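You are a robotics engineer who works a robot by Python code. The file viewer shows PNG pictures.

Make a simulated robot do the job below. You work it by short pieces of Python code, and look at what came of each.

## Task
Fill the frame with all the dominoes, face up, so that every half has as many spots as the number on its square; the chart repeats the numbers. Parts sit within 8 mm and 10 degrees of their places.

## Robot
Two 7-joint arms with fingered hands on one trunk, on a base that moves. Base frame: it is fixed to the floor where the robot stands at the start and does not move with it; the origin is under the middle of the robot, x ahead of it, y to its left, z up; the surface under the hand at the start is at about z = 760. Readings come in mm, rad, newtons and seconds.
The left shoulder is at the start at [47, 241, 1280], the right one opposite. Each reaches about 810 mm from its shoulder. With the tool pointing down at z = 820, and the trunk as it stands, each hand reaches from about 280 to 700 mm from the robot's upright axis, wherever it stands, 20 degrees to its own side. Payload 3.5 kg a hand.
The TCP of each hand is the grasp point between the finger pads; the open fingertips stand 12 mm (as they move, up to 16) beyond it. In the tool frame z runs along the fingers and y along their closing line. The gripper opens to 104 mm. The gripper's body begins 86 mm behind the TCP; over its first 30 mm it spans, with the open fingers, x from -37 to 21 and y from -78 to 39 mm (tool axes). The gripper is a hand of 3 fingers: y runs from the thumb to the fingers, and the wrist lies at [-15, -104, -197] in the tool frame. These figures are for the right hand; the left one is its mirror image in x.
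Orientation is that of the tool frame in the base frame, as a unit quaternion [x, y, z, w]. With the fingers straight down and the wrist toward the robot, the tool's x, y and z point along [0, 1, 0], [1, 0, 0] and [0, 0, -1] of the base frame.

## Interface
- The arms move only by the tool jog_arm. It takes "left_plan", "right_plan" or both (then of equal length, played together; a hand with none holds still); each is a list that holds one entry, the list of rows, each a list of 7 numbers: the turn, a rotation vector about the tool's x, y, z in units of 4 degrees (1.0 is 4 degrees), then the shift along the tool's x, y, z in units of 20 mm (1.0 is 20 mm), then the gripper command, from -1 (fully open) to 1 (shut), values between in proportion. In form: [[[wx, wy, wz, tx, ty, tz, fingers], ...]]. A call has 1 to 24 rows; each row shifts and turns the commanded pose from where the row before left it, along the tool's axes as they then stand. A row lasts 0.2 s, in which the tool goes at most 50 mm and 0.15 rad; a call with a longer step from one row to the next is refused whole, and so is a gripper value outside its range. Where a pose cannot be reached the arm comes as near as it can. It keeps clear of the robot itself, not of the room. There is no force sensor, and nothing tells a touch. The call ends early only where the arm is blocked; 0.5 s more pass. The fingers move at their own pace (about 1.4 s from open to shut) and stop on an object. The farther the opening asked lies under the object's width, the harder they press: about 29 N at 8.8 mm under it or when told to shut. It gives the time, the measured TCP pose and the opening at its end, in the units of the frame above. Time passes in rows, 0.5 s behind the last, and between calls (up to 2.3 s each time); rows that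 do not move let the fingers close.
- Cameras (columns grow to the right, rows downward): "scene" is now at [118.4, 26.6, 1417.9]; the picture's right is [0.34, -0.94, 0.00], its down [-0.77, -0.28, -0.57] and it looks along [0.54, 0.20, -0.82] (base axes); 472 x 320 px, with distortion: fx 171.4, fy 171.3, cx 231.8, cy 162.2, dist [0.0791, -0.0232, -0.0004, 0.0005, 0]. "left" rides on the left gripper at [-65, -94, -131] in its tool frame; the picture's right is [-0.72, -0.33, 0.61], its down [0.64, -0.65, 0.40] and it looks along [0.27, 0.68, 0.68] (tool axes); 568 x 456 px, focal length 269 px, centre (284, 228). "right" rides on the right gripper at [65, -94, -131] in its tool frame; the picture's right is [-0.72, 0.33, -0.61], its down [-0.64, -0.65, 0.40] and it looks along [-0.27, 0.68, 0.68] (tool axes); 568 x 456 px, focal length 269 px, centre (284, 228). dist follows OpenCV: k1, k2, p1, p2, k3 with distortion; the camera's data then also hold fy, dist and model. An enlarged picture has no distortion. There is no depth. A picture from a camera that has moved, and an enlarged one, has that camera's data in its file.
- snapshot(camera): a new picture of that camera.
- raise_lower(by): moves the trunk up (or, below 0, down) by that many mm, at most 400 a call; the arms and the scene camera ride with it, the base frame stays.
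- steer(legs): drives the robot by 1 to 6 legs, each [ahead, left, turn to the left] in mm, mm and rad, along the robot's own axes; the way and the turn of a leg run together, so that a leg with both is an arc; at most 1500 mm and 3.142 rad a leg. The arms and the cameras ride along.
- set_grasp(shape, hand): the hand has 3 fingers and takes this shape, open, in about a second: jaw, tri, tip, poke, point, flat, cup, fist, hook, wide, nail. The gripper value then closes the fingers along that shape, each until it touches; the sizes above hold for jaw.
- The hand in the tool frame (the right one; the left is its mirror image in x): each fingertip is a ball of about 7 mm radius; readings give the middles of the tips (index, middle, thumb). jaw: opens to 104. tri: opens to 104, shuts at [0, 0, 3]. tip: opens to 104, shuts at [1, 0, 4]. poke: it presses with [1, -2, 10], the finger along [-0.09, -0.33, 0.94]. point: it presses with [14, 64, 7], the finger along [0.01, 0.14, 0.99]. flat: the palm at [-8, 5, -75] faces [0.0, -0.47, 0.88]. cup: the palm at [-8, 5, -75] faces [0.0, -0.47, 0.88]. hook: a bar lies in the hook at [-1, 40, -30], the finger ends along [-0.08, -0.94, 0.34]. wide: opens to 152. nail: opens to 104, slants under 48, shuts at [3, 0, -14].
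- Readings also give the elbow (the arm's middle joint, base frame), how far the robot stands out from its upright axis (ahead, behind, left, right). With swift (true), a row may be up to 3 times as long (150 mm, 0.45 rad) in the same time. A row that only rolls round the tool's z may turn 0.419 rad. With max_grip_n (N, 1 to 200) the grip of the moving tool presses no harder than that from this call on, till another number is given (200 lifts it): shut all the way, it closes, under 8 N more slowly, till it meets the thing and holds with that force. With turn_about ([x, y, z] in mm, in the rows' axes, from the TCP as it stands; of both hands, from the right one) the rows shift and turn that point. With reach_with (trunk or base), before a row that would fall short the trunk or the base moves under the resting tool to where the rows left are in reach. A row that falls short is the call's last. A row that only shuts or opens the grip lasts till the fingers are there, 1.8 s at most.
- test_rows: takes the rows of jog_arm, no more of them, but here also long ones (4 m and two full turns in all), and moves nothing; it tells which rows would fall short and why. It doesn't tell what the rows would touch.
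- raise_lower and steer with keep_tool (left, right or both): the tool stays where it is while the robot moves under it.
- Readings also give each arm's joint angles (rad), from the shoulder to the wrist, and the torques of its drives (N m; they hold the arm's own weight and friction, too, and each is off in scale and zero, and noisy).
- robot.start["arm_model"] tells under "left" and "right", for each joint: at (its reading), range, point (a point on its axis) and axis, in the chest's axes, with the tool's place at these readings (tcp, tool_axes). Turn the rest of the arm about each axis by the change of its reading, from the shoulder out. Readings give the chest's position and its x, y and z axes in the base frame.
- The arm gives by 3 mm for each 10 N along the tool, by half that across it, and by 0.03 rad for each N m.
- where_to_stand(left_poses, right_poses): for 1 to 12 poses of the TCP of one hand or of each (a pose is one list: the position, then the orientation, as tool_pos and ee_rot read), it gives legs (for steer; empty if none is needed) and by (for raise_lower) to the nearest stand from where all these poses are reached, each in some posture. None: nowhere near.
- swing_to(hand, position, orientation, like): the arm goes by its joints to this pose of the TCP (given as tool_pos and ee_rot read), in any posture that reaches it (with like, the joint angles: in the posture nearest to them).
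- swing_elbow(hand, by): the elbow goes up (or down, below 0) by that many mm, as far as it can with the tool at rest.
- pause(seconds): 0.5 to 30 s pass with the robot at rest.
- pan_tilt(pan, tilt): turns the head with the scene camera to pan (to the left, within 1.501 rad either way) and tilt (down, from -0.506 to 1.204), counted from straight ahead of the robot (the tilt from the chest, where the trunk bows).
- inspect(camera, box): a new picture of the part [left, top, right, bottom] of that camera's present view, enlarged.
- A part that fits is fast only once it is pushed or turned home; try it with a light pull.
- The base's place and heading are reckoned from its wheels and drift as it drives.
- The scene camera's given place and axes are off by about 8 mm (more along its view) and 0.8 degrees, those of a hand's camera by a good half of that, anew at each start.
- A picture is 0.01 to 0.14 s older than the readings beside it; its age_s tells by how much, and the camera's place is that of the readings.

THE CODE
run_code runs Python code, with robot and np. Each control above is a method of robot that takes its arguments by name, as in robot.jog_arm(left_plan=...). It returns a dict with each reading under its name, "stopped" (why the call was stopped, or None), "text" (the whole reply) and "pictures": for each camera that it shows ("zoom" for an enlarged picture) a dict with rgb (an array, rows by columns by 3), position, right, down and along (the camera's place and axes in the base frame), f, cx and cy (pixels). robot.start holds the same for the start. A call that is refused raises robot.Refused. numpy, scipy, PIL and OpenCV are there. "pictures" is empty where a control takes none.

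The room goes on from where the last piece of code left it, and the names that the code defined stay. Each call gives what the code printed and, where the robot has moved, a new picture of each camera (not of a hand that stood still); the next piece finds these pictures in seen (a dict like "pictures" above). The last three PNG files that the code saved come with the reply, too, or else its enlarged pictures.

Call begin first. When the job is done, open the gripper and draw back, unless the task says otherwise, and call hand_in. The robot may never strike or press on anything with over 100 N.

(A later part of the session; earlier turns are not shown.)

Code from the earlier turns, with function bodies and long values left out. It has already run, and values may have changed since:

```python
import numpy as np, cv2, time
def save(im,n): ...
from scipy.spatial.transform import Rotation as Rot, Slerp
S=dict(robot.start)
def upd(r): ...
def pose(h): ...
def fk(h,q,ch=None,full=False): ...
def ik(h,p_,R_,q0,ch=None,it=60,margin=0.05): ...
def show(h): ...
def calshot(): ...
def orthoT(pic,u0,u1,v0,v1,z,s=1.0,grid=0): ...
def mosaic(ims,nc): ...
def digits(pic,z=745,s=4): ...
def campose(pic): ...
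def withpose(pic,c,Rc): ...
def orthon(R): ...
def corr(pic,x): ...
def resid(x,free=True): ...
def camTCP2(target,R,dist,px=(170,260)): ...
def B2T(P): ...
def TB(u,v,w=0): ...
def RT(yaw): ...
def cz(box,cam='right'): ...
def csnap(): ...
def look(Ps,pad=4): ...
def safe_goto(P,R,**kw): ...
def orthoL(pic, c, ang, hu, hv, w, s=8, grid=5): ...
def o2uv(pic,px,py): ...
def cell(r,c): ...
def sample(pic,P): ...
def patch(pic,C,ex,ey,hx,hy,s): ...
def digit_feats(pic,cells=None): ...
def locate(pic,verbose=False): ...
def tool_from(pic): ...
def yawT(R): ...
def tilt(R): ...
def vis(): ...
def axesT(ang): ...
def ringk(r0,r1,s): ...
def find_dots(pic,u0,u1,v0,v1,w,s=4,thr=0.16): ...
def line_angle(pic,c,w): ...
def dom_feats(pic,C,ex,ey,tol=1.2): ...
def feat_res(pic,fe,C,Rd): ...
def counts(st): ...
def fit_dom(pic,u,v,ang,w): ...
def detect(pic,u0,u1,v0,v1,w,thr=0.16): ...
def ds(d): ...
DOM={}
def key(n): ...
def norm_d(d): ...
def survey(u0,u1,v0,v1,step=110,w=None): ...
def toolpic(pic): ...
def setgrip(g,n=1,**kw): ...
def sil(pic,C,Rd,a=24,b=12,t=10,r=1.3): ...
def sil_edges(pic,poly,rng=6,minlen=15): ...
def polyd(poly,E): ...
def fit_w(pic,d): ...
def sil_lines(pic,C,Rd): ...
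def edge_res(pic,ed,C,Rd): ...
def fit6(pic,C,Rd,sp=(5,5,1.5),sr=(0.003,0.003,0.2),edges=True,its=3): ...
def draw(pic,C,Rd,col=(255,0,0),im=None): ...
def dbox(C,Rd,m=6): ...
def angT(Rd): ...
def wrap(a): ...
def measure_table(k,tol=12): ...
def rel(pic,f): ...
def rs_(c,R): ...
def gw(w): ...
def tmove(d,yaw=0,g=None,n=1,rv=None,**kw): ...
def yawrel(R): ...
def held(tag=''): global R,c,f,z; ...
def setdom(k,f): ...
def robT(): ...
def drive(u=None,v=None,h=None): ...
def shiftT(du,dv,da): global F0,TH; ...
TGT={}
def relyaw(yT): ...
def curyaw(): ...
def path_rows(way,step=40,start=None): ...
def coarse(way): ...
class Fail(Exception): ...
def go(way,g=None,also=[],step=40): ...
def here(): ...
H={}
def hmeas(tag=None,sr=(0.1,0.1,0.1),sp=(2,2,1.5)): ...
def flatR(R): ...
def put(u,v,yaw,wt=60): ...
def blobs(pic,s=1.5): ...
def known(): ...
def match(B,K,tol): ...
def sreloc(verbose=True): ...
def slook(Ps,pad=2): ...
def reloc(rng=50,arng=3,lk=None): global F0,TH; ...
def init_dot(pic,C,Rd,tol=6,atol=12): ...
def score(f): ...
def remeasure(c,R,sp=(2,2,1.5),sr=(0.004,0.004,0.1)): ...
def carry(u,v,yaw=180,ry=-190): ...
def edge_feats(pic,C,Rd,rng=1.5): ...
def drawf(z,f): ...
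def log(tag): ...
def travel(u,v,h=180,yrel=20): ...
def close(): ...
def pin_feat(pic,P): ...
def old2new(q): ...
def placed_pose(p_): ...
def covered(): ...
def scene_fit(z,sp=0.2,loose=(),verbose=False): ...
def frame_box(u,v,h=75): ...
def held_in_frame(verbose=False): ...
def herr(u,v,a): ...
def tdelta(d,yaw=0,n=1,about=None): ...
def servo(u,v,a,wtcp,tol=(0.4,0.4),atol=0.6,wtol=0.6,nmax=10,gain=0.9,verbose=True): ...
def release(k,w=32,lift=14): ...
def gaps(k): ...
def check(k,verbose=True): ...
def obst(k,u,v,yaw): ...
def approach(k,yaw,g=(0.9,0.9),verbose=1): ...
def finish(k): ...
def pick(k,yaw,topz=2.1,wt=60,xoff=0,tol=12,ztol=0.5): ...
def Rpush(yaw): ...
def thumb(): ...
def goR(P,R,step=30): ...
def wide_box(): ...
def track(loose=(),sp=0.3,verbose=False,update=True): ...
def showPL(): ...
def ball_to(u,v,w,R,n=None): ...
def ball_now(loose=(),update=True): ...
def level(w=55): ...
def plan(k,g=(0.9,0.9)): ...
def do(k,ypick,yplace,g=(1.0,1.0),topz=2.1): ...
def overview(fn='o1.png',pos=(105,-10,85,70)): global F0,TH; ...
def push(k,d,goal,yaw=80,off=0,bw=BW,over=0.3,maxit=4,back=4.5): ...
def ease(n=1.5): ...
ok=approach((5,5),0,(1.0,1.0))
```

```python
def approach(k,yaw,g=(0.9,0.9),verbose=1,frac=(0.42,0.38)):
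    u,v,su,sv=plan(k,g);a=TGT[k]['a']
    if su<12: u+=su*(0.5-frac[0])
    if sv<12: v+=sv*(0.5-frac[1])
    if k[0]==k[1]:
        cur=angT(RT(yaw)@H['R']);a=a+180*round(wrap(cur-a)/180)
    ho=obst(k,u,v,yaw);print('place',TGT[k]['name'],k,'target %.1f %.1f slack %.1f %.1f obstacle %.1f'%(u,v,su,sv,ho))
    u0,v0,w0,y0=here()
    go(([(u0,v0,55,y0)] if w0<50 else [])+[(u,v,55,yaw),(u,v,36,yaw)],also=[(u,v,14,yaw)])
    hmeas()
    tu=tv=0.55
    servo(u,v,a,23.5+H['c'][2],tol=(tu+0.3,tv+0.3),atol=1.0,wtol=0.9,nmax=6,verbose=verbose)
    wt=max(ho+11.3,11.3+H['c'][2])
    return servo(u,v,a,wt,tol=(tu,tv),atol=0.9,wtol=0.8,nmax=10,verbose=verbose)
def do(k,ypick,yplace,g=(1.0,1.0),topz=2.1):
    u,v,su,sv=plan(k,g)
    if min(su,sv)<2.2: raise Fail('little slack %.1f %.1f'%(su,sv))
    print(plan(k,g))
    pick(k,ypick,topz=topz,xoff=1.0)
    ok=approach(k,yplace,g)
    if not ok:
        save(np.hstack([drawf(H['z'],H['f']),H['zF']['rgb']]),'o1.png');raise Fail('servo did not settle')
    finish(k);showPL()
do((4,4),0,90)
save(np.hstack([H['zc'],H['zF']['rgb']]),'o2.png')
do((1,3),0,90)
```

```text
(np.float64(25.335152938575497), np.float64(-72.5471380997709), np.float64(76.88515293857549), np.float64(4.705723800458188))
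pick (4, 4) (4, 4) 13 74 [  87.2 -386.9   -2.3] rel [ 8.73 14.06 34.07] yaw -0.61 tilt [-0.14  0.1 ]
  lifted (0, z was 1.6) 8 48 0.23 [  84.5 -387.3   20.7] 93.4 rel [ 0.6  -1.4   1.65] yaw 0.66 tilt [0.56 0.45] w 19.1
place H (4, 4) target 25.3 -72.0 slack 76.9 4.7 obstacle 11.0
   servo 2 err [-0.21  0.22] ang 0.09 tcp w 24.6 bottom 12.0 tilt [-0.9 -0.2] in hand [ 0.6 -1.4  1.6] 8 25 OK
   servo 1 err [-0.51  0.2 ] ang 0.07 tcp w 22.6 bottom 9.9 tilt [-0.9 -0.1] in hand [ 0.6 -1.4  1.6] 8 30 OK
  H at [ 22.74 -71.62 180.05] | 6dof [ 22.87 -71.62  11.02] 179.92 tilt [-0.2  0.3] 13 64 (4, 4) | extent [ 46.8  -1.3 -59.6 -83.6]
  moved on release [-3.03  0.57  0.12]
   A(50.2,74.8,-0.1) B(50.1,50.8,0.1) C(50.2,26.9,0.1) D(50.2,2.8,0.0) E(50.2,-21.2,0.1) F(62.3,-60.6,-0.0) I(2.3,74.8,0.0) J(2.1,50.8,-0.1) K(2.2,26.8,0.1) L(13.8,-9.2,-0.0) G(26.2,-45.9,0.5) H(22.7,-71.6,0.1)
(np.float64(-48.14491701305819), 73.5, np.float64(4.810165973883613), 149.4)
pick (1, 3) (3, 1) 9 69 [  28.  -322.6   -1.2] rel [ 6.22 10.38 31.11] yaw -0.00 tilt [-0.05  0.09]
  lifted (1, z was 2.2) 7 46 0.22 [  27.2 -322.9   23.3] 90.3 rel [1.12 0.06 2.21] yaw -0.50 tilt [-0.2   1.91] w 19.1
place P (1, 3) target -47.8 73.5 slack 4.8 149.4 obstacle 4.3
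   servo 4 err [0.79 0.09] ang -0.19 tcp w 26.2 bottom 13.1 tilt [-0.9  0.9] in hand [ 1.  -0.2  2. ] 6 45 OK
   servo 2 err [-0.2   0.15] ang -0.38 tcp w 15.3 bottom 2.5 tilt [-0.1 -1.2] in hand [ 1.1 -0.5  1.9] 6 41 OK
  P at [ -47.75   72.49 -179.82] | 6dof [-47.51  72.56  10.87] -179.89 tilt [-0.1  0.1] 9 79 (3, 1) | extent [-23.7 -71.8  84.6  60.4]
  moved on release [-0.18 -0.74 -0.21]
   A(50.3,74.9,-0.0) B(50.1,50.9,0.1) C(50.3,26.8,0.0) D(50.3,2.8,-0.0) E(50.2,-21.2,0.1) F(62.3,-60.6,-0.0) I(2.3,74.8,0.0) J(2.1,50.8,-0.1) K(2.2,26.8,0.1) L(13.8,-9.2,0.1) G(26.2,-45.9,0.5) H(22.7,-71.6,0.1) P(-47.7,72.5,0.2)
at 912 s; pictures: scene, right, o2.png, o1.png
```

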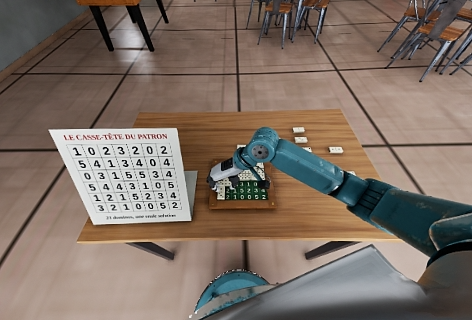

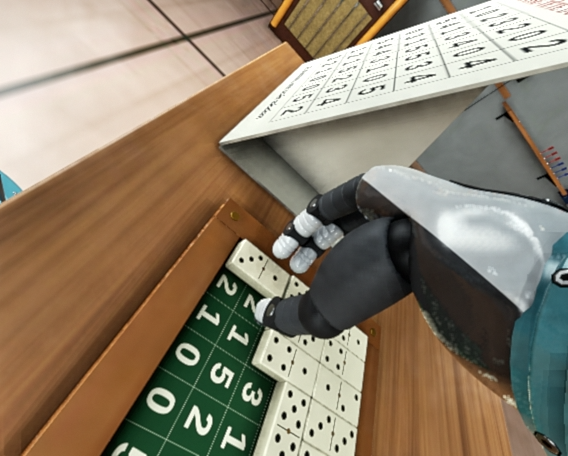

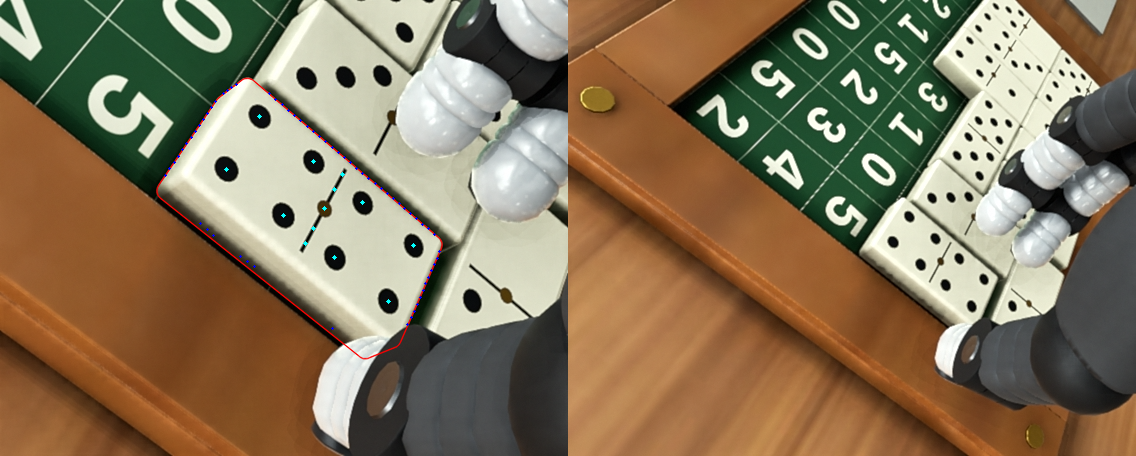

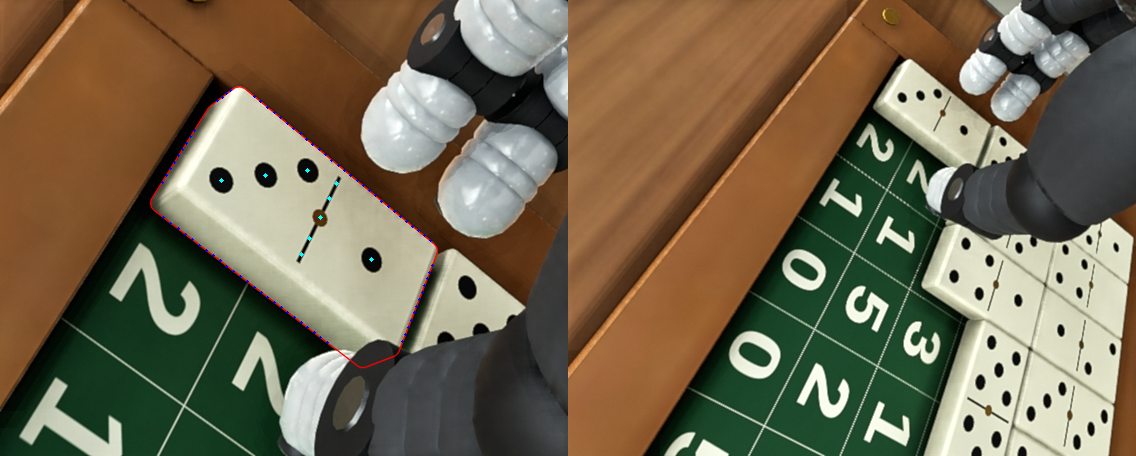

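```python
FRAC=[0.32,0.38]
_ap=approach
def approach(k,yaw,g=(0.9,0.9),verbose=1): return _ap(k,yaw,g,verbose,tuple(FRAC))
do((2,2),0,90)
save(np.hstack([H['zc'],H['zF']['rgb']]),'o2.png')
do((1,1),0,90)
```

```text
(np.float64(-48.230602244199375), np.float64(47.41757311603596), np.float64(4.638795511601238), np.float64(123.31757311603596))
pick (2, 2) (2, 2) 9 87 [ 202.3 -260.5   -1. ] rel [ 5.21 16.48 28.79] yaw -0.12 tilt [0.13 0.05]
  lifted (1, z was 2.2) 5 46 0.24 [ 204.7 -259.4   23.9] 88.0 rel [0.79 0.49 2.  ] yaw 1.52 tilt [0.4 2.3] w 19.1
place Q (2, 2) target -47.4 47.4 slack 4.6 123.3 obstacle 11.0
   servo 1 err [-0.77 -0.21] ang 0.14 tcp w 25.6 bottom 12.9 tilt [-0.5  1.5] in hand [0.6 0.3 1.6] 5 29 OK
   servo 2 err [-0.03 -0.26] ang 0.25 tcp w 21.5 bottom 8.8 tilt [-0.5  1.3] in hand [0.6 0.3 1.7] 5 35 OK
  Q at [-46.92  47.11 181.69] | 6dof [-46.7   47.13  10.92] -178.33 tilt [-0.   0.2] 9 80 (2, 2) | extent [-22.6 -71.3  59.8  34.4]
  moved on release [ 0.5  -0.69  1.94]
   A(50.3,74.9,-0.0) B(50.1,50.9,0.1) C(50.3,26.8,-0.0) D(50.3,2.8,0.1) E(50.3,-21.3,-0.0) F(62.3,-60.6,-0.0) I(2.2,74.9,0.0) J(2.1,50.8,-0.1) K(2.2,26.8,0.1) L(13.8,-9.3,0.0) G(26.2,-45.9,0.5) H(22.7,-71.6,0.1) P(-47.7,72.6,0.1) Q(-46.9,47.1,1.7)
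(np.float64(-48.205949846843666), np.float64(21.407398553419796), np.float64(4.688100306312663), np.float64(97.3073985534198))
pick (1, 1) (1, 1) 6 71 [ 145.3 -383.9   -1.8] rel [ 5.32 13.46 29.69] yaw -0.18 tilt [ 0.22 -0.21]
  lifted (2, z was 1.6) 5 49 0.21 [ 147.2 -385.1   22.3] -91.2 rel [0.96 0.52 1.45] yaw -0.04 tilt [0.7  2.87] w 18.7
place R (1, 1) target -47.4 21.4 slack 4.7 97.3 obstacle 11.0
   servo 3 err [0.44 0.58] ang -0.05 tcp w 24.6 bottom 12.2 tilt [-0.4  1.9] in hand [1.4 0.4 1.4] 5 32 OK
   servo 2 err [ 0.47 -0.36] ang -0.08 tcp w 21.9 bottom 9.4 tilt [-0.2  1.8] in hand [1.4 0.4 1.4] 5 36 OK
  R at [-47.47  22.14   2.22] | 6dof [-47.21  22.24  10.79] 2.09 tilt [-0.2  0.2] 7 84 (1, 1) | extent [-23.  -71.9  35.1   9.2]
  moved on release [0.37 0.2  2.14]
   A(50.3,74.9,-0.0) B(50.1,50.9,0.1) C(50.3,26.8,-0.0) D(50.4,2.8,0.0) E(50.3,-21.2,0.0) F(62.3,-60.6,-0.0) I(2.2,74.9,0.0) J(2.1,50.8,-0.1) K(2.2,26.8,0.1) L(13.8,-9.3,0.1) G(26.2,-46.0,0.5) H(22.7,-71.7,0.1) P(-47.7,72.6,0.1) Q(-46.9,47.2,1.7) R(-47.5,22.1,2.2)
at 948 s; pictures: scene, right, o2.png, o1.png
```

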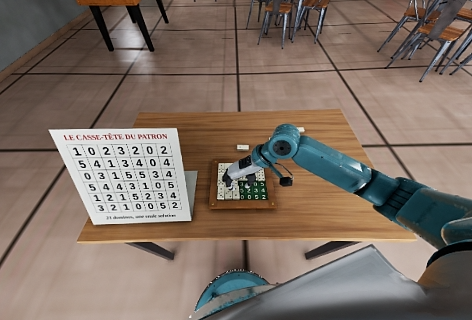

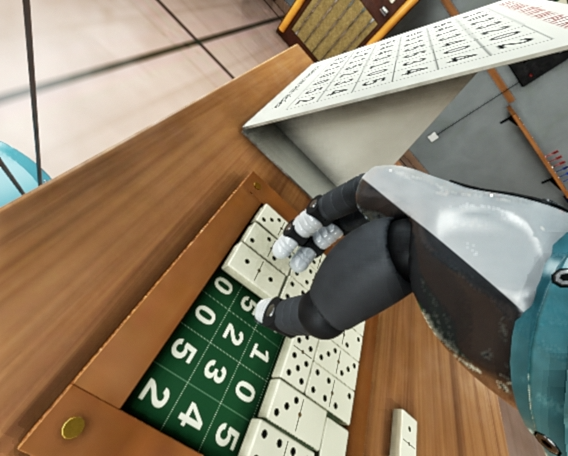

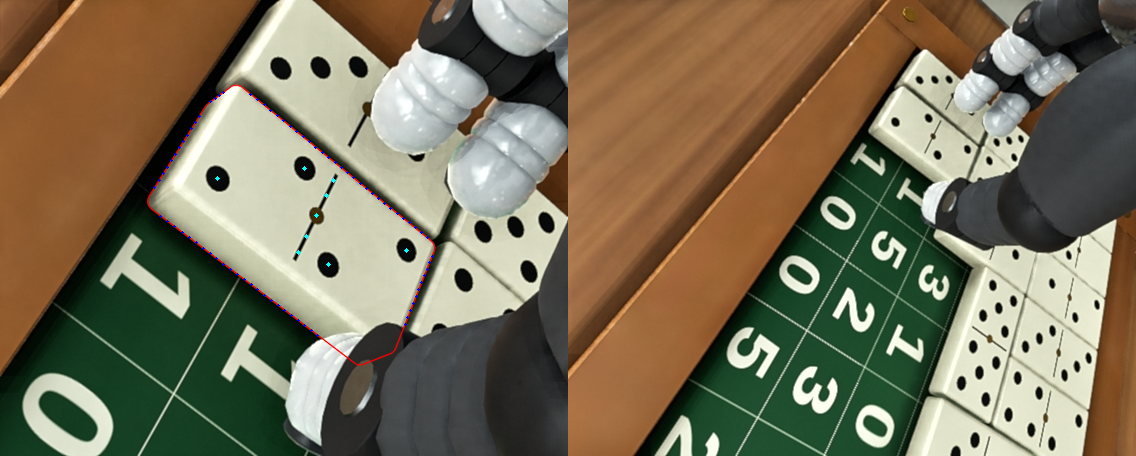

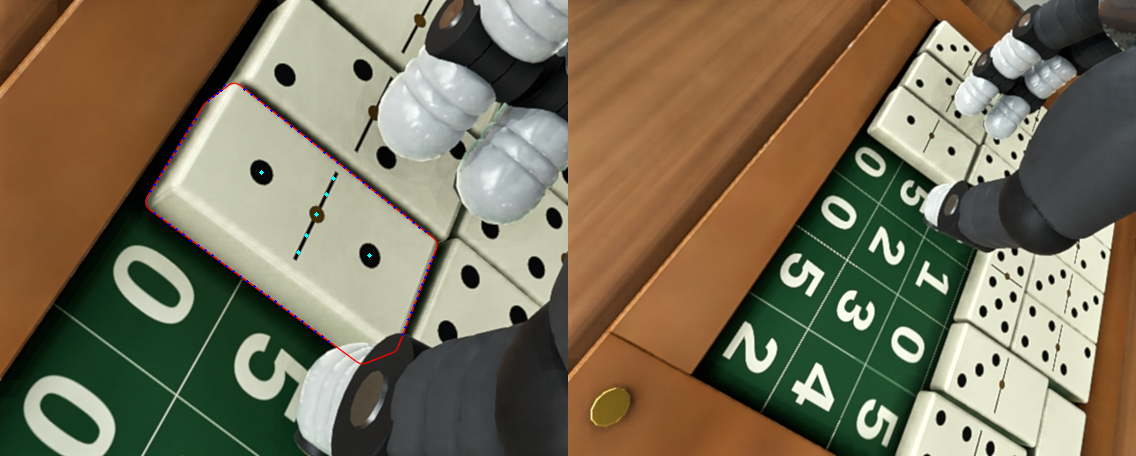

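```python
level(45)
push((1,1),'v',26.6,yaw=90)
push((4,4),'u',26.1,yaw=60)
overview(pos=(60,-30,85,70));
do((3,5),0,90)
level(45)
push((3,5),'v',2.6,yaw=90)
push((3,5),'u',-21.9,yaw=70)
overview(pos=(60,-30,85,70))
```

```text
push R v 0 ball [-47.    7.9   9.1] aim 7.6 tile [-47.5  26.2   2.2] unseen
   push H u 1 ball [ -4.5 -73.1   9.7] aim -4.9 tile [ 25.7 -71.7 180.1] unseen
   fit digits 11 pins 1 {'A': 4, 'B': 4, 'C': 5, 'D': 9, 'E': 10, 'F': 7, 'I': 5, 'J': 10, 'K': 9, 'L': 15, 'G': 7, 'H': 13, 'P': 8, 'Q': 9, 'R': 7} rms 0.48 [ 0.3392  0.6945 -1.1359  0.0004 -0.0001 -0.0016]
   A(50.2,74.8,0.1) B(50.2,50.9,-0.2) C(50.3,27.0,0.3) D(50.3,2.9,0.1) E(50.3,-21.2,0.1) F(62.1,-60.8,0.9) I(2.1,75.0,0.0) J(2.2,50.9,0.1) K(2.2,26.8,0.2) L(13.8,-9.2,0.1) G(25.4,-46.1,0.8) H(26.1,-74.0,0.7) P(-48.0,74.8,0.1) Q(-46.9,50.8,0.1) R(-47.8,26.8,0.1)
(np.float64(-23.24880761731456), np.float64(1.715922620382548), np.float64(28.30119238268543), np.float64(77.61592262038255))
pick (3, 5) (5, 3) 13 88 [ 143.8 -262.3   -2.1] rel [ 7.63 10.57 34.01] yaw 0.02 tilt [-0.3   0.22]
  lifted (0, z was 1.7) 9 49 0.2 [ 145.  -264.8   22.4] 89.9 rel [2.17 0.09 1.82] yaw 0.02 tilt [-0.88  1.57] w 19.8
place M (3, 5) target -23.2 1.7 slack 28.3 77.6 obstacle 11.0
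   servo 6 err [0.74 0.37] ang 0.50 tcp w 25.1 bottom 12.5 tilt [-1.1 -0.3] in hand [ 1.9 -0.7  1.6] 9 28 OK
   servo 5 err [0.24 0.5 ] ang -0.16 tcp w 22.4 bottom 10.0 tilt [-1.2  0.5] in hand [ 2.  -0.5  1.4] 9 32 OK
  M at [ -22.49    1.12 -179.  ] | 6dof [-22.25   1.17  10.89] -179.02 tilt [-0.   0.2] 13 79 (5, 3) | extent [  1.7 -46.7  13.5 -11.3]
  moved on release [ 1.11 -0.14  0.85]
   A(50.2,74.8,0.1) B(50.2,50.9,-0.2) C(50.3,27.0,0.3) D(50.3,2.9,0.1) E(50.3,-21.2,0.0) F(62.2,-60.9,0.8) I(2.1,75.0,0.0) J(2.2,50.9,0.1) K(2.3,26.8,0.1) L(13.8,-9.2,0.1) G(25.4,-46.1,0.7) H(26.1,-74.0,0.7) P(-48.0,74.8,0.0) Q(-46.9,50.8,0.1) R(-47.7,26.8,0.1) M(-22.5,1.1,1.0)
   push M v 0 ball [-21.2 -16.   10.1] aim -16.4 tile [ -22.4    2.8 -179.8] seen
   push M u 1 ball [-52.8   2.4   8.9] aim -52.9 tile [ -22.3    2.7 -179.9] unseen
   fit digits 9 pins 1 {'A': 4, 'B': 4, 'C': 5, 'D': 9, 'E': 10, 'F': 7, 'I': 4, 'J': 9, 'K': 10, 'L': 15, 'G': 7, 'H': 13, 'P': 8, 'Q': 9, 'R': 7, 'M': 13} rms 0.46 [ 0.0634  0.2748  0.4148 -0.0003  0.002  -0.0013]
   A(50.2,74.8,-0.0) B(50.3,50.9,-0.1) C(50.3,27.1,0.3) D(50.3,2.9,0.2) E(50.4,-21.1,0.1) F(62.2,-60.8,0.8) I(2.1,75.0,0.2) J(2.2,51.0,0.1) K(2.2,26.9,0.1) L(14.3,-9.2,0.0) G(25.4,-46.1,0.8) H(26.1,-74.0,0.7) P(-48.0,74.9,0.1) Q(-46.9,50.9,0.1) R(-47.8,26.8,0.1) M(-21.7,2.8,0.0)
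at 998 s; pictures: scene, right, o1.png
```

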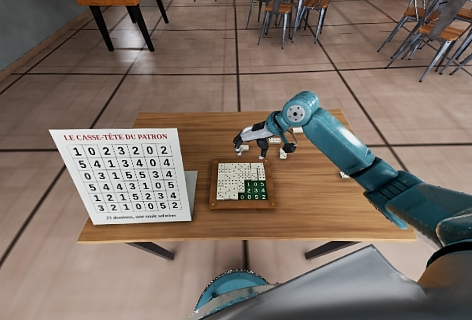

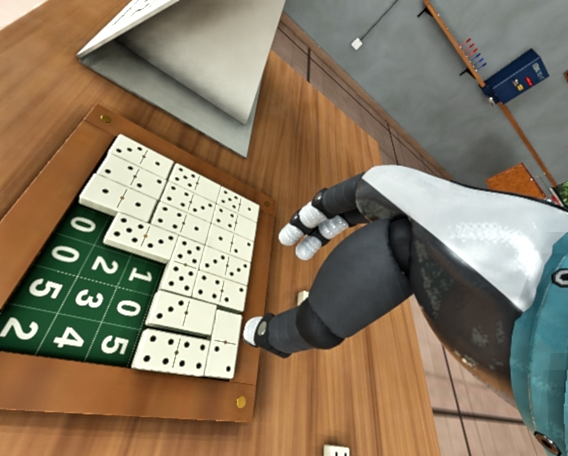

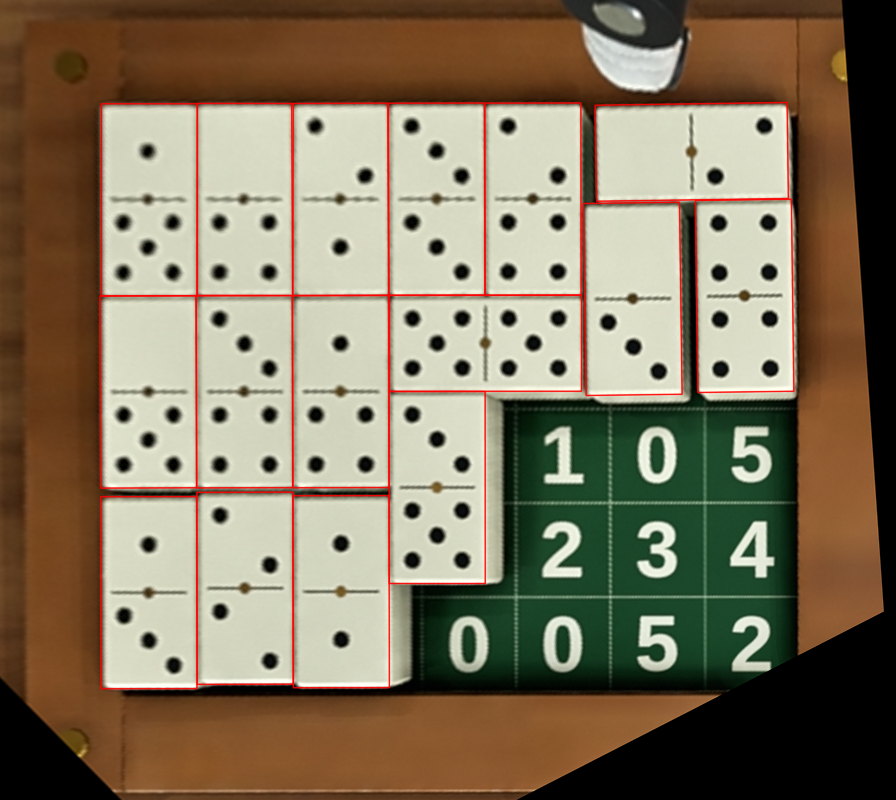

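```python
do((0,1),-3,0)
save(np.hstack([H['zc'],H['zF']['rgb']]),'o2.png')
pick((2,3),79);put(90,-220,150)
print(DOM[(2,3)]['a'])
for u,v in((-35,-35),(-60,-10),(-60,-60)):
    print(u,v,coarse([(u,v,55,0),(u,v,20,0)])[:260])
```

```text
(np.float64(-11.751817506831781), np.float64(-34.20076527222304), np.float64(51.79818249316821), np.float64(29.699234727776968))
pick (0, 1) (1, 0) 6 73 [163.7 -10.9  -1.9] rel [ 0.55 14.32 32.6 ] yaw 0.12 tilt [ 0.22 -0.53]
  lifted (1, z was 2.4) 5 48 0.14 [163.  -11.3  22.5] 89.0 rel [ 1.58 -1.11  2.53] yaw -1.76 tilt [1.61 1.57] w 18.5
place N (0, 1) target -11.8 -34.2 slack 51.8 29.7 obstacle 11.0
   servo 3 err [-0.47 -0.15] ang -0.21 tcp w 26.0 bottom 12.6 tilt [-0.2  0.3] in hand [ 2.2 -1.8  2.4] 5 37 OK
   servo 2 err [-0.52 -0.15] ang -0.24 tcp w 22.9 bottom 9.4 tilt [-0.3  0.2] in hand [ 2.1 -1.7  2.5] 5 42 OK
  N at [-16.83 -34.09  89.85] | 6dof [-17.16 -34.11  11.45] 89.76 tilt [0.1 0.1] 6 66 (1, 0) | extent [ -4.8 -28.9 -10.1 -58.1]
  moved on release [-5.56 -0.06 -0.39]
   A(50.2,74.8,-0.0) B(50.3,50.9,-0.1) C(50.3,27.1,0.3) D(50.4,2.8,0.1) E(50.4,-21.2,0.1) F(62.2,-60.8,0.8) I(2.1,75.0,0.2) J(2.3,50.9,0.1) K(2.3,26.9,0.0) L(14.3,-9.3,-0.0) G(25.4,-46.1,0.8) H(26.1,-74.0,0.8) P(-47.9,74.9,0.0) Q(-46.9,50.9,0.0) R(-47.8,26.8,0.1) M(-21.7,2.8,0.0) N(-16.8,-34.1,-0.2)
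pick (2, 3) (3, 2) 10 76 [ 132.2 -173.4   -1.5] rel [-1.74 12.82 30.53] yaw 0.02 tilt [-0.01  0.44]
  lifted (2, z was 2.3) 6 28 0.09 [ 131.4 -173.3   22.1] 171.5 rel [-0.62 -0.81  1.94] yaw -2.56 tilt [-0.74  1.04] w 19.0
  put 10 57 0.12 [  92.3 -218.2   -1.3] -118.8 rel [-0.81 -0.75  3.12] yaw -1.05 tilt [0.19 0.32] w 33.2
-118.84648056772087
-35 -35 every row is in reach
right fingertips at the last pose, as now bent (base frame): [[476.0, 212.0, 790.0], [482.0, 195.0, 790.0], [430.0, 187.0, 791.0]]
-60 -10 every row is in reach
right fingertips at the last pose, as now bent (base frame): [[444.0, 227.0, 790.0], [450.0, 210.0, 790.0], [399.0, 202.0, 791.0]]
-60 -60 every row is in reach
right fingertips at the last pose, as now bent (base frame): [[460.0, 180.0, 790.0], [466.0, 163.0, 790.0], [415.0, 155.0, 791.0]]
at 1029 s; pictures: scene, right, o1.png, o2.png
```

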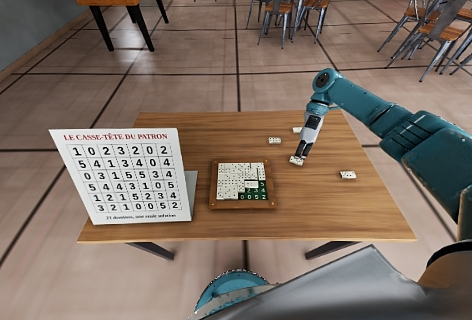

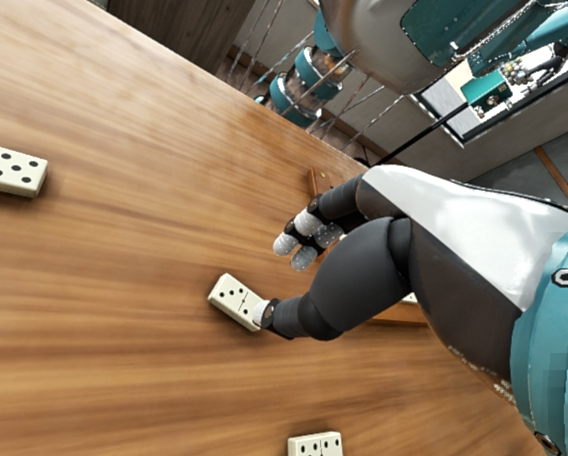

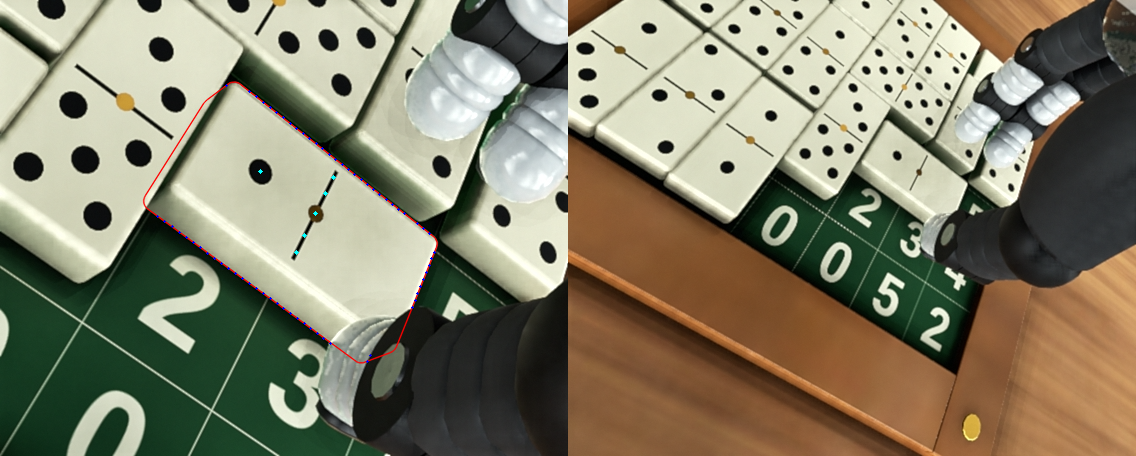

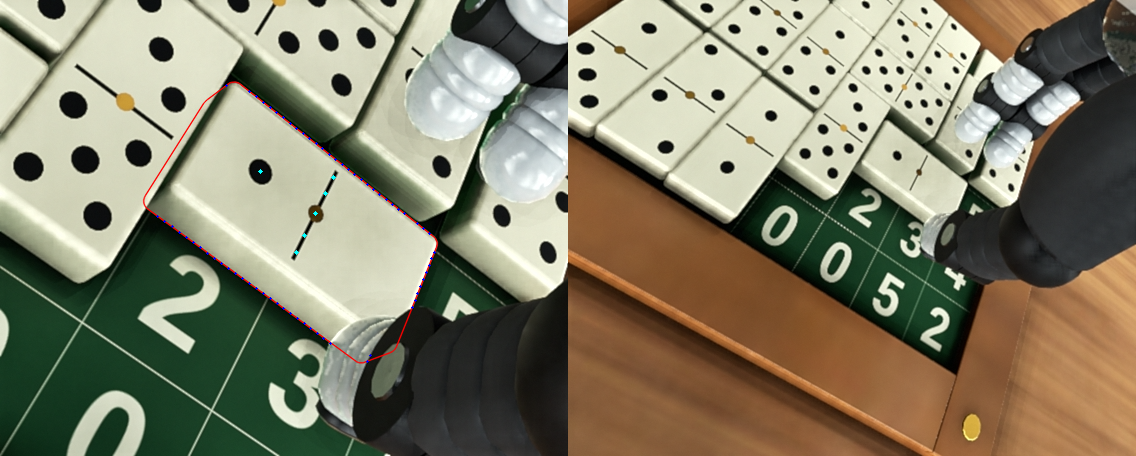

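```python
go([(-20,-40,55,60)])
push((0,1),'u',-9.8,yaw=50)
push((0,1),'v',-33.3,yaw=90)
level()
overview(pos=(60,-30,85,70))
do((2,3),-29,0)
level(45)
push((2,3),'u',-33.8,yaw=50)
push((2,3),'v',-33.3,yaw=90)
overview(pos=(60,-30,85,70))
```

```text
push N u 1 ball [-28.4 -33.5   9.5] aim -28.8 tile [-10.2 -34.1  89.8] unseen
   push N v 0 ball [ -9.4 -63.9   8.7] aim -64.3 tile [ -9.7 -33.3  90. ] seen
   fit digits 7 pins 1 {'A': 4, 'B': 5, 'C': 4, 'D': 10, 'E': 10, 'F': 7, 'I': 4, 'J': 9, 'K': 9, 'L': 15, 'G': 7, 'H': 12, 'P': 9, 'Q': 9, 'R': 7, 'M': 13, 'N': 6} rms 0.47 [ 1.0817 -0.1731 -1.1127  0.0008  0.0012 -0.0012]
   A(50.2,74.8,-0.0) B(50.2,51.1,0.1) C(50.3,27.0,-0.3) D(50.4,3.0,0.1) E(50.4,-21.1,0.1) F(62.5,-61.1,0.1) I(2.1,75.0,0.2) J(2.2,51.0,0.2) K(2.2,26.9,0.0) L(14.3,-9.2,0.1) G(26.4,-46.0,0.2) H(26.2,-74.0,0.8) P(-48.0,74.9,0.1) Q(-46.9,50.9,0.1) R(-47.8,26.9,0.1) M(-21.8,2.9,0.1) N(-9.7,-33.2,0.1)
(np.float64(-34.70863093008066), np.float64(-34.1506594837781), np.float64(28.841369069919338), np.float64(29.749340516221906))
pick (2, 3) (3, 2) 10 61 [  92.  -217.5   -1.4] rel [-1.16  8.38 30.23] yaw -0.02 tilt [0.36 0.56]
  lifted (2, z was 2.0) 5 49 0.19 [  92.6 -219.    22.5] -118.4 rel [ 0.96 -0.53  2.3 ] yaw -0.38 tilt [1.55 1.36] w 19.0
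place S (2, 3) target -34.7 -34.2 slack 28.8 29.7 obstacle 11.0
   servo 2 err [-0.31 -0.19] ang -0.18 tcp w 24.9 bottom 11.5 tilt [1. 2.] in hand [ 1.4 -0.7  2.4] 5 38 OK
   servo 1 err [ 0.51 -0.13] ang -0.20 tcp w 22.3 bottom 8.9 tilt [1.  1.9] in hand [ 1.4 -0.7  2.4] 5 38 OK
  S at [-35.35 -35.43 -90.42] | 6dof [-35.55 -35.49  11.27] -90.46 tilt [0.5 0. ] 9 66 (3, 2) | extent [-23.2 -47.5 -11.3 -59.5]
  moved on release [-0.23 -1.59 -0.62]
   A(50.2,74.8,-0.0) B(50.2,51.1,0.1) C(50.3,27.0,-0.3) D(50.5,3.0,-0.1) E(50.5,-21.1,0.2) F(62.5,-61.1,0.1) I(2.1,75.0,0.2) J(2.2,51.0,0.2) K(2.3,26.9,0.1) L(14.4,-9.2,0.1) G(26.4,-46.0,0.2) H(26.2,-74.0,0.8) P(-48.0,74.9,0.1) Q(-46.9,50.9,0.2) R(-47.8,26.8,0.1) M(-21.7,2.8,0.1) N(-9.6,-33.2,0.1) S(-35.4,-35.4,-0.4)
   push S u 3 ball [-51.3 -36.3   8.3] aim -52.8 tile [-34.2 -35.4 -90.4] unseen
   push S v 1 ball [-34.4 -64.    9.7] aim -64.3 tile [-34.  -33.2 -90. ] seen
   fit digits 5 pins 1 {'A': 4, 'B': 5, 'C': 5, 'D': 7, 'E': 10, 'F': 7, 'I': 4, 'J': 8, 'K': 10, 'L': 15, 'G': 7, 'H': 13, 'P': 8, 'Q': 9, 'R': 7, 'M': 13, 'N': 6, 'S': 10} rms 0.43 [-0.3331  0.3152 -1.5791  0.0011  0.001  -0.0001]
   A(50.3,74.8,0.2) B(50.3,51.0,-0.0) C(50.4,26.9,-0.1) D(50.4,2.9,0.1) E(50.4,-21.1,0.0) F(62.5,-61.1,0.1) I(2.2,75.0,0.1) J(2.3,51.0,0.2) K(2.3,26.9,0.1) L(14.3,-9.2,0.1) G(26.4,-46.2,0.0) H(26.2,-74.0,0.7) P(-47.9,74.9,0.2) Q(-46.9,50.9,0.1) R(-47.7,26.8,0.1) M(-21.7,2.9,0.0) N(-9.7,-33.5,0.0) S(-33.9,-33.2,0.0)
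at 1082 s; pictures: scene, right, o1.png
```

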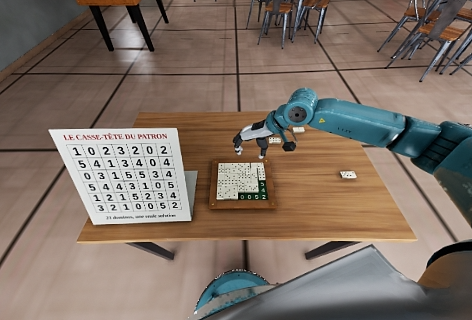

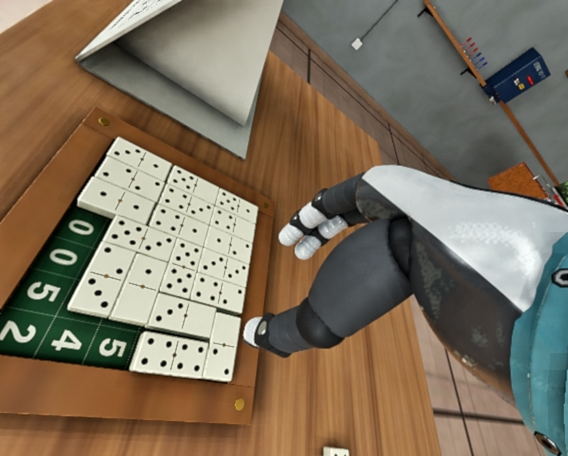

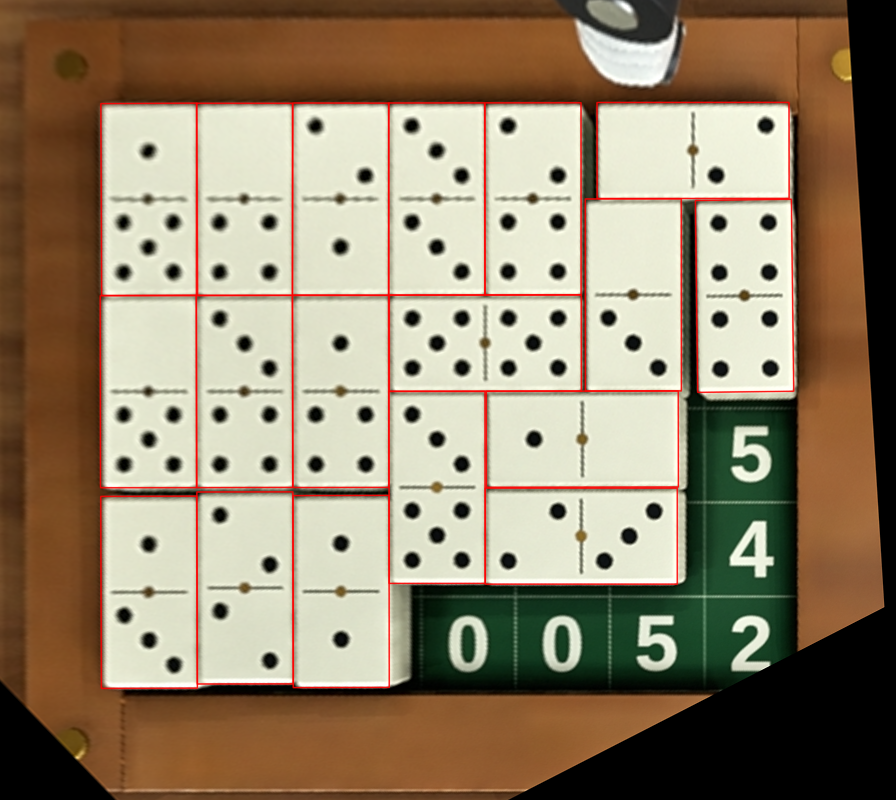

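```python
FRAC=[0.32,0.33]
do((4,5),-3,90)
save(np.hstack([H['zc'],H['zF']['rgb']]),'o2.png')
level(45)
push((4,5),'u',-21.9,yaw=60)
overview(pos=(60,-30,85,70))
```

```text
(np.float64(-22.981006380898876), np.float64(-72.18336809278416), np.float64(28.56899361910112), np.float64(5.43326381443169))
Traceback (most recent call last):
  File "code78", line 2, in <module>
    do((4,5),-3,90)
    ~~^^^^^^^^^^^^^
  File "code73", line 19, in do
    pick(k,ypick,topz=topz,xoff=1.0)
    ~~~~^^^^^^^^^^^^^^^^^^^^^^^^^^^^
  File "code64", line 5, in pick
    go(way,g=gw(37),also=[(d['u'],d['v'],-3,yaw)])
    ~~^^^^^^^^^^^^^^^^^^^^^^^^^^^^^^^^^^^^^^^^^^^^
  File "code41", line 31, in go
    if not t.startswith('every'): raise Fail('unreachable %s: %s'%(np.round(way[-1]),t[:300]))
                                  ^^^^^^^^^^^^^^^^^^^^^^^^^^^^^^^^^^^^^^^^^^^^^^^^^^^^^^^^^^^^
Fail: unreachable [ 190. -149.   30.   -3.]: right hand would fall short: row 7, 8, 9, 10, 11, 12 (row 7: joint 5, 7 at its end (1 is at the shoulder); short by 8.0 mm and 0.07 rad; another posture of the arm reaches the last pose; with reach_with the robot looks for a place from which the rows are in reach)
right fingertips at the last pose,
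at 1082 s; pictures: scene
```

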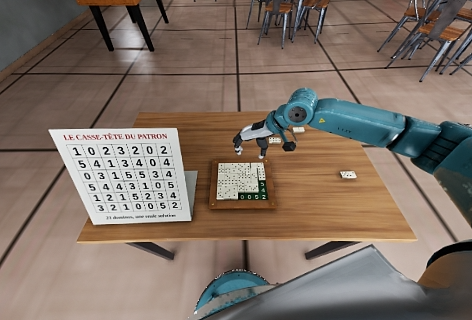

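```python
show('right');print(S['right_elbow'],S['chest position'])
go([(60,-30,130,70),(60,-280,200,70)]);show('right');print(S['right_elbow'])
P,R_=pose('right');q,ok=ik('right',P,R_,[1.0,1.1,-0.9,2.0,1.3,-1.1,0.0]);print(q.round(2),ok,B2T(fk('right',q,full=True)[2]).round())
```

```text
right [543.3, 230.8, 861.2] [0.01, 1.0, 0.0, -0.002] w 61.0 [[9.0, 37.2, 4.5], [-8.0, 36.1, 3.7], [-0.7, -38.2, 2.6]] q [0.887, 0.972, -0.962, 1.883, -1.923, 0.955, 3.004] t 1082.4
[493.7, -146.9, 1062.1] [73.2, 126.1, 1193.3]
right [623.7, -8.4, 971.9] [0.014, 1.0, 0.004, 0.003] w 37.1 [[9.3, 25.4, 3.3], [-8.2, 26.1, 3.5], [0.2, -25.9, 2.6]] q [0.496, 1.808, -0.644, 1.817, -0.817, 0.84, 2.061] t 1084.6
[423.4, -281.3, 1251.9]
[ 0.8   1.74 -0.87  1.82  2.2  -0.91 -1.  ] True [[-341. -133.  419.]
 [-318. -197.  419.]
 [-297. -284.  431.]
 [-219. -481.  453.]
 [-128. -467.  436.]
 [  37. -385.  394.]
 [  49. -353.  350.]]
at 1085 s; pictures: scene, right
```

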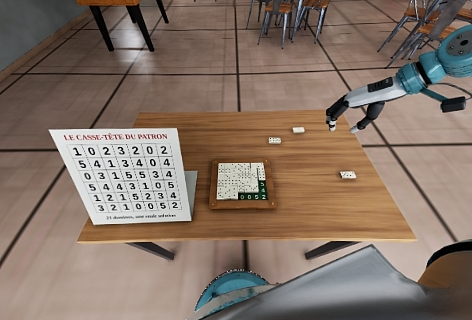

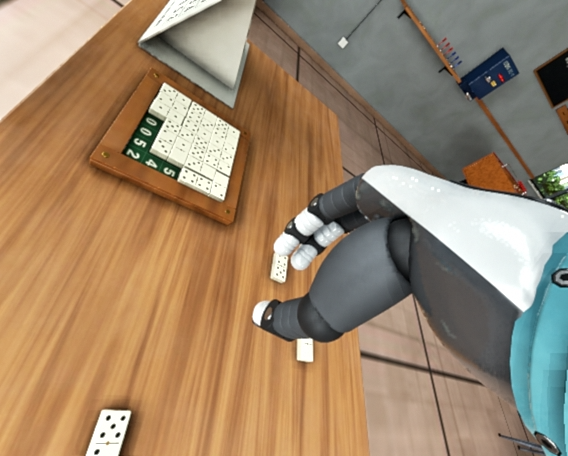

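```python
P=TB(60,-280,230);R_=RT(50)
q,ok=ik('right',P,R_,[1.0,1.1,-0.9,2.0,1.3,-1.1,0.0]);print(q.round(2),ok)
r=upd(robot.swing_to(hand='right',position=[float(a) for a in P],orientation=[float(a) for a in Rot.from_matrix(R_).as_quat()],like=[float(a) for a in q]));show('right')
assert S['right_joint angles'][5]<0
do((4,5),-3,90)
save(np.hstack([H['zc'],H['zF']['rgb']]),'o2.png')
```

```text
[ 0.83  1.87 -0.86  1.98  2.02 -0.76 -0.49] True
right [623.1, -7.9, 1004.5] [0.186, 0.982, 0.001, 0.0] w 37.1 [[9.3, 25.4, 3.3], [-8.2, 26.1, 3.5], [0.2, -25.9, 2.6]] q [0.852, 1.862, -0.864, 1.983, 2.014, -0.768, -0.485] t 1088.8
(np.float64(-22.981006380898876), np.float64(-72.18336809278416), np.float64(28.56899361910112), np.float64(5.43326381443169))
pick (4, 5) (5, 4) 13 75 [ 202.7 -150.4   -1.6] rel [-1.78 11.53 29.54] yaw 0.18 tilt [0.03 0.09]
  lifted (1, z was 1.7) 9 46 0.18 [ 202.1 -150.3   22.2] -93.1 rel [ 0.37 -0.88  1.62] yaw -0.27 tilt [0.2  1.71] w 19.9
place O (4, 5) target -23.0 -71.3 slack 28.6 5.4 obstacle 11.0
   servo 2 err [-0.06 -0.25] ang -0.16 tcp w 25.0 bottom 12.9 tilt [1.8 0.5] in hand [ 0.1 -1.6  1.1] 9 27 OK
   servo 4 err [0.36 0.13] ang -0.25 tcp w 22.2 bottom 9.7 tilt [ 0.4 -2. ] in hand [ 0.5 -1.4  1.5] 8 26 OK
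  O at [-23.7  -71.97  -4.87] | 6dof [-23.64 -72.08  11.13] -4.86 tilt [0.  0.3] 13 71 (5, 4) | extent [  1.2 -48.6 -58.  -86. ]
  moved on release [-0.39 -0.4  -5.12]
   A(50.3,74.8,0.2) B(50.3,51.0,-0.0) C(50.4,26.9,-0.1) D(50.4,2.9,0.1) E(50.4,-21.1,0.0) F(62.5,-61.1,0.1) I(2.2,75.0,0.1) J(2.3,51.0,0.2) K(2.3,26.9,0.1) L(14.3,-9.2,0.1) G(26.4,-46.2,0.0) H(26.2,-74.0,0.7) P(-47.9,74.9,0.2) Q(-46.9,51.0,0.0) R(-47.8,26.9,0.1) M(-21.7,2.9,0.1) N(-9.7,-33.5,0.0) S(-33.9,-33.2,0.0) O(-23.7,-72.0,-4.9)
at 1107 s; pictures: scene, right, o1.png, o2.png
```

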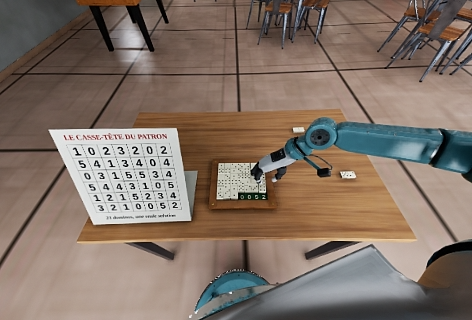

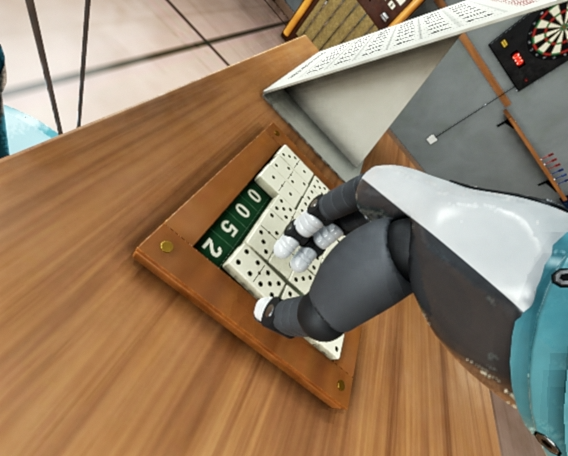

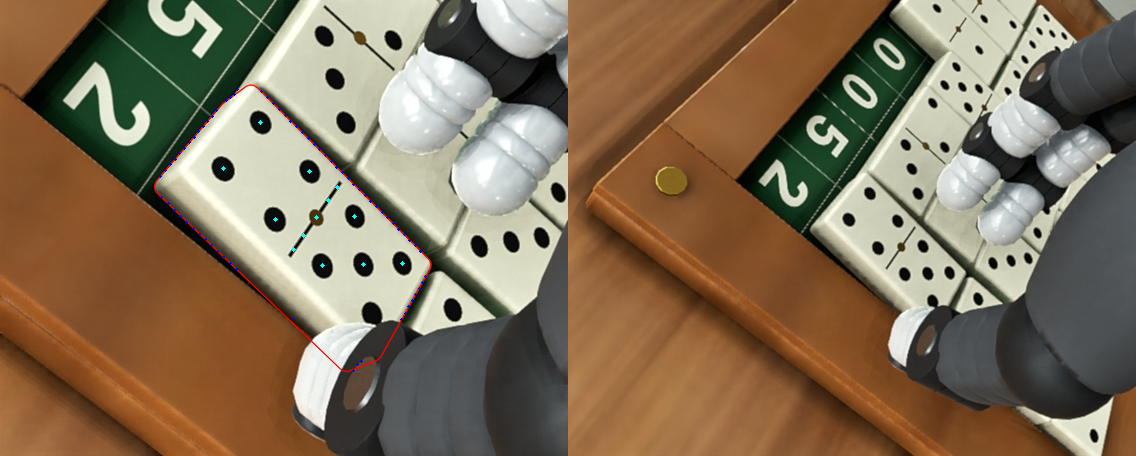

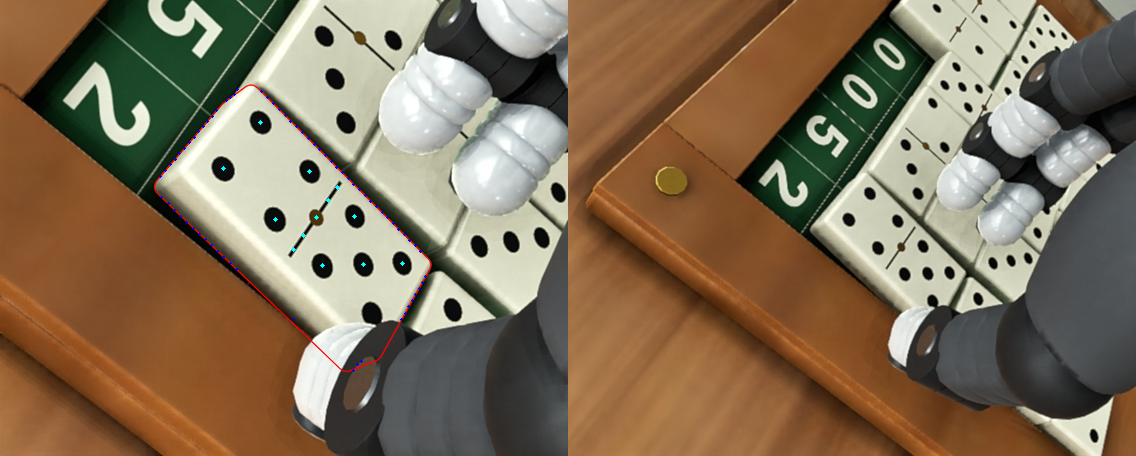

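```python
level(45)
push((4,5),'u',-21.9,yaw=60,off=-4);print(S['right_joint angles'])
overview(pos=(60,-30,85,70));print(S['right_joint angles'])
```

```text
push O u 0 ball [-53.3 -74.1  10.3] aim -52.9 tile [-22.3 -72.   -4.9] unseen
[0.227, 1.136, -0.766, 2.239, 0.443, -0.522, 0.468]
   fit digits 3 pins 1 {'A': 4, 'B': 4, 'C': 5, 'D': 8, 'E': 9, 'F': 7, 'I': 5, 'J': 10, 'K': 9, 'L': 15, 'G': 7, 'H': 13, 'P': 8, 'Q': 9, 'R': 7, 'M': 13, 'N': 6, 'S': 10, 'O': 14} rms 0.41 [ 1.1813  1.2543 -1.1998  0.0009  0.0014 -0.0001]
   A(50.5,75.3,-0.3) B(50.5,51.0,0.1) C(50.5,26.7,-0.3) D(50.5,2.7,0.1) E(50.5,-21.4,-0.1) F(62.6,-61.5,-0.1) I(2.4,74.8,0.0) J(2.4,50.8,-0.1) K(2.4,26.8,-0.1) L(14.5,-9.4,-0.0) G(26.5,-46.4,-0.0) H(26.5,-74.3,-0.1) P(-47.8,74.9,-0.1) Q(-46.7,50.9,-0.0) R(-47.6,26.8,-0.1) M(-21.6,2.7,-0.1) N(-9.6,-33.6,-0.0) S(-33.9,-33.3,-0.0) O(-21.7,-70.1,-0.9)
[0.831, 0.951, -0.897, 1.881, 1.196, -0.979, -0.15]
at 1116 s; pictures: scene, right, o1.png
```

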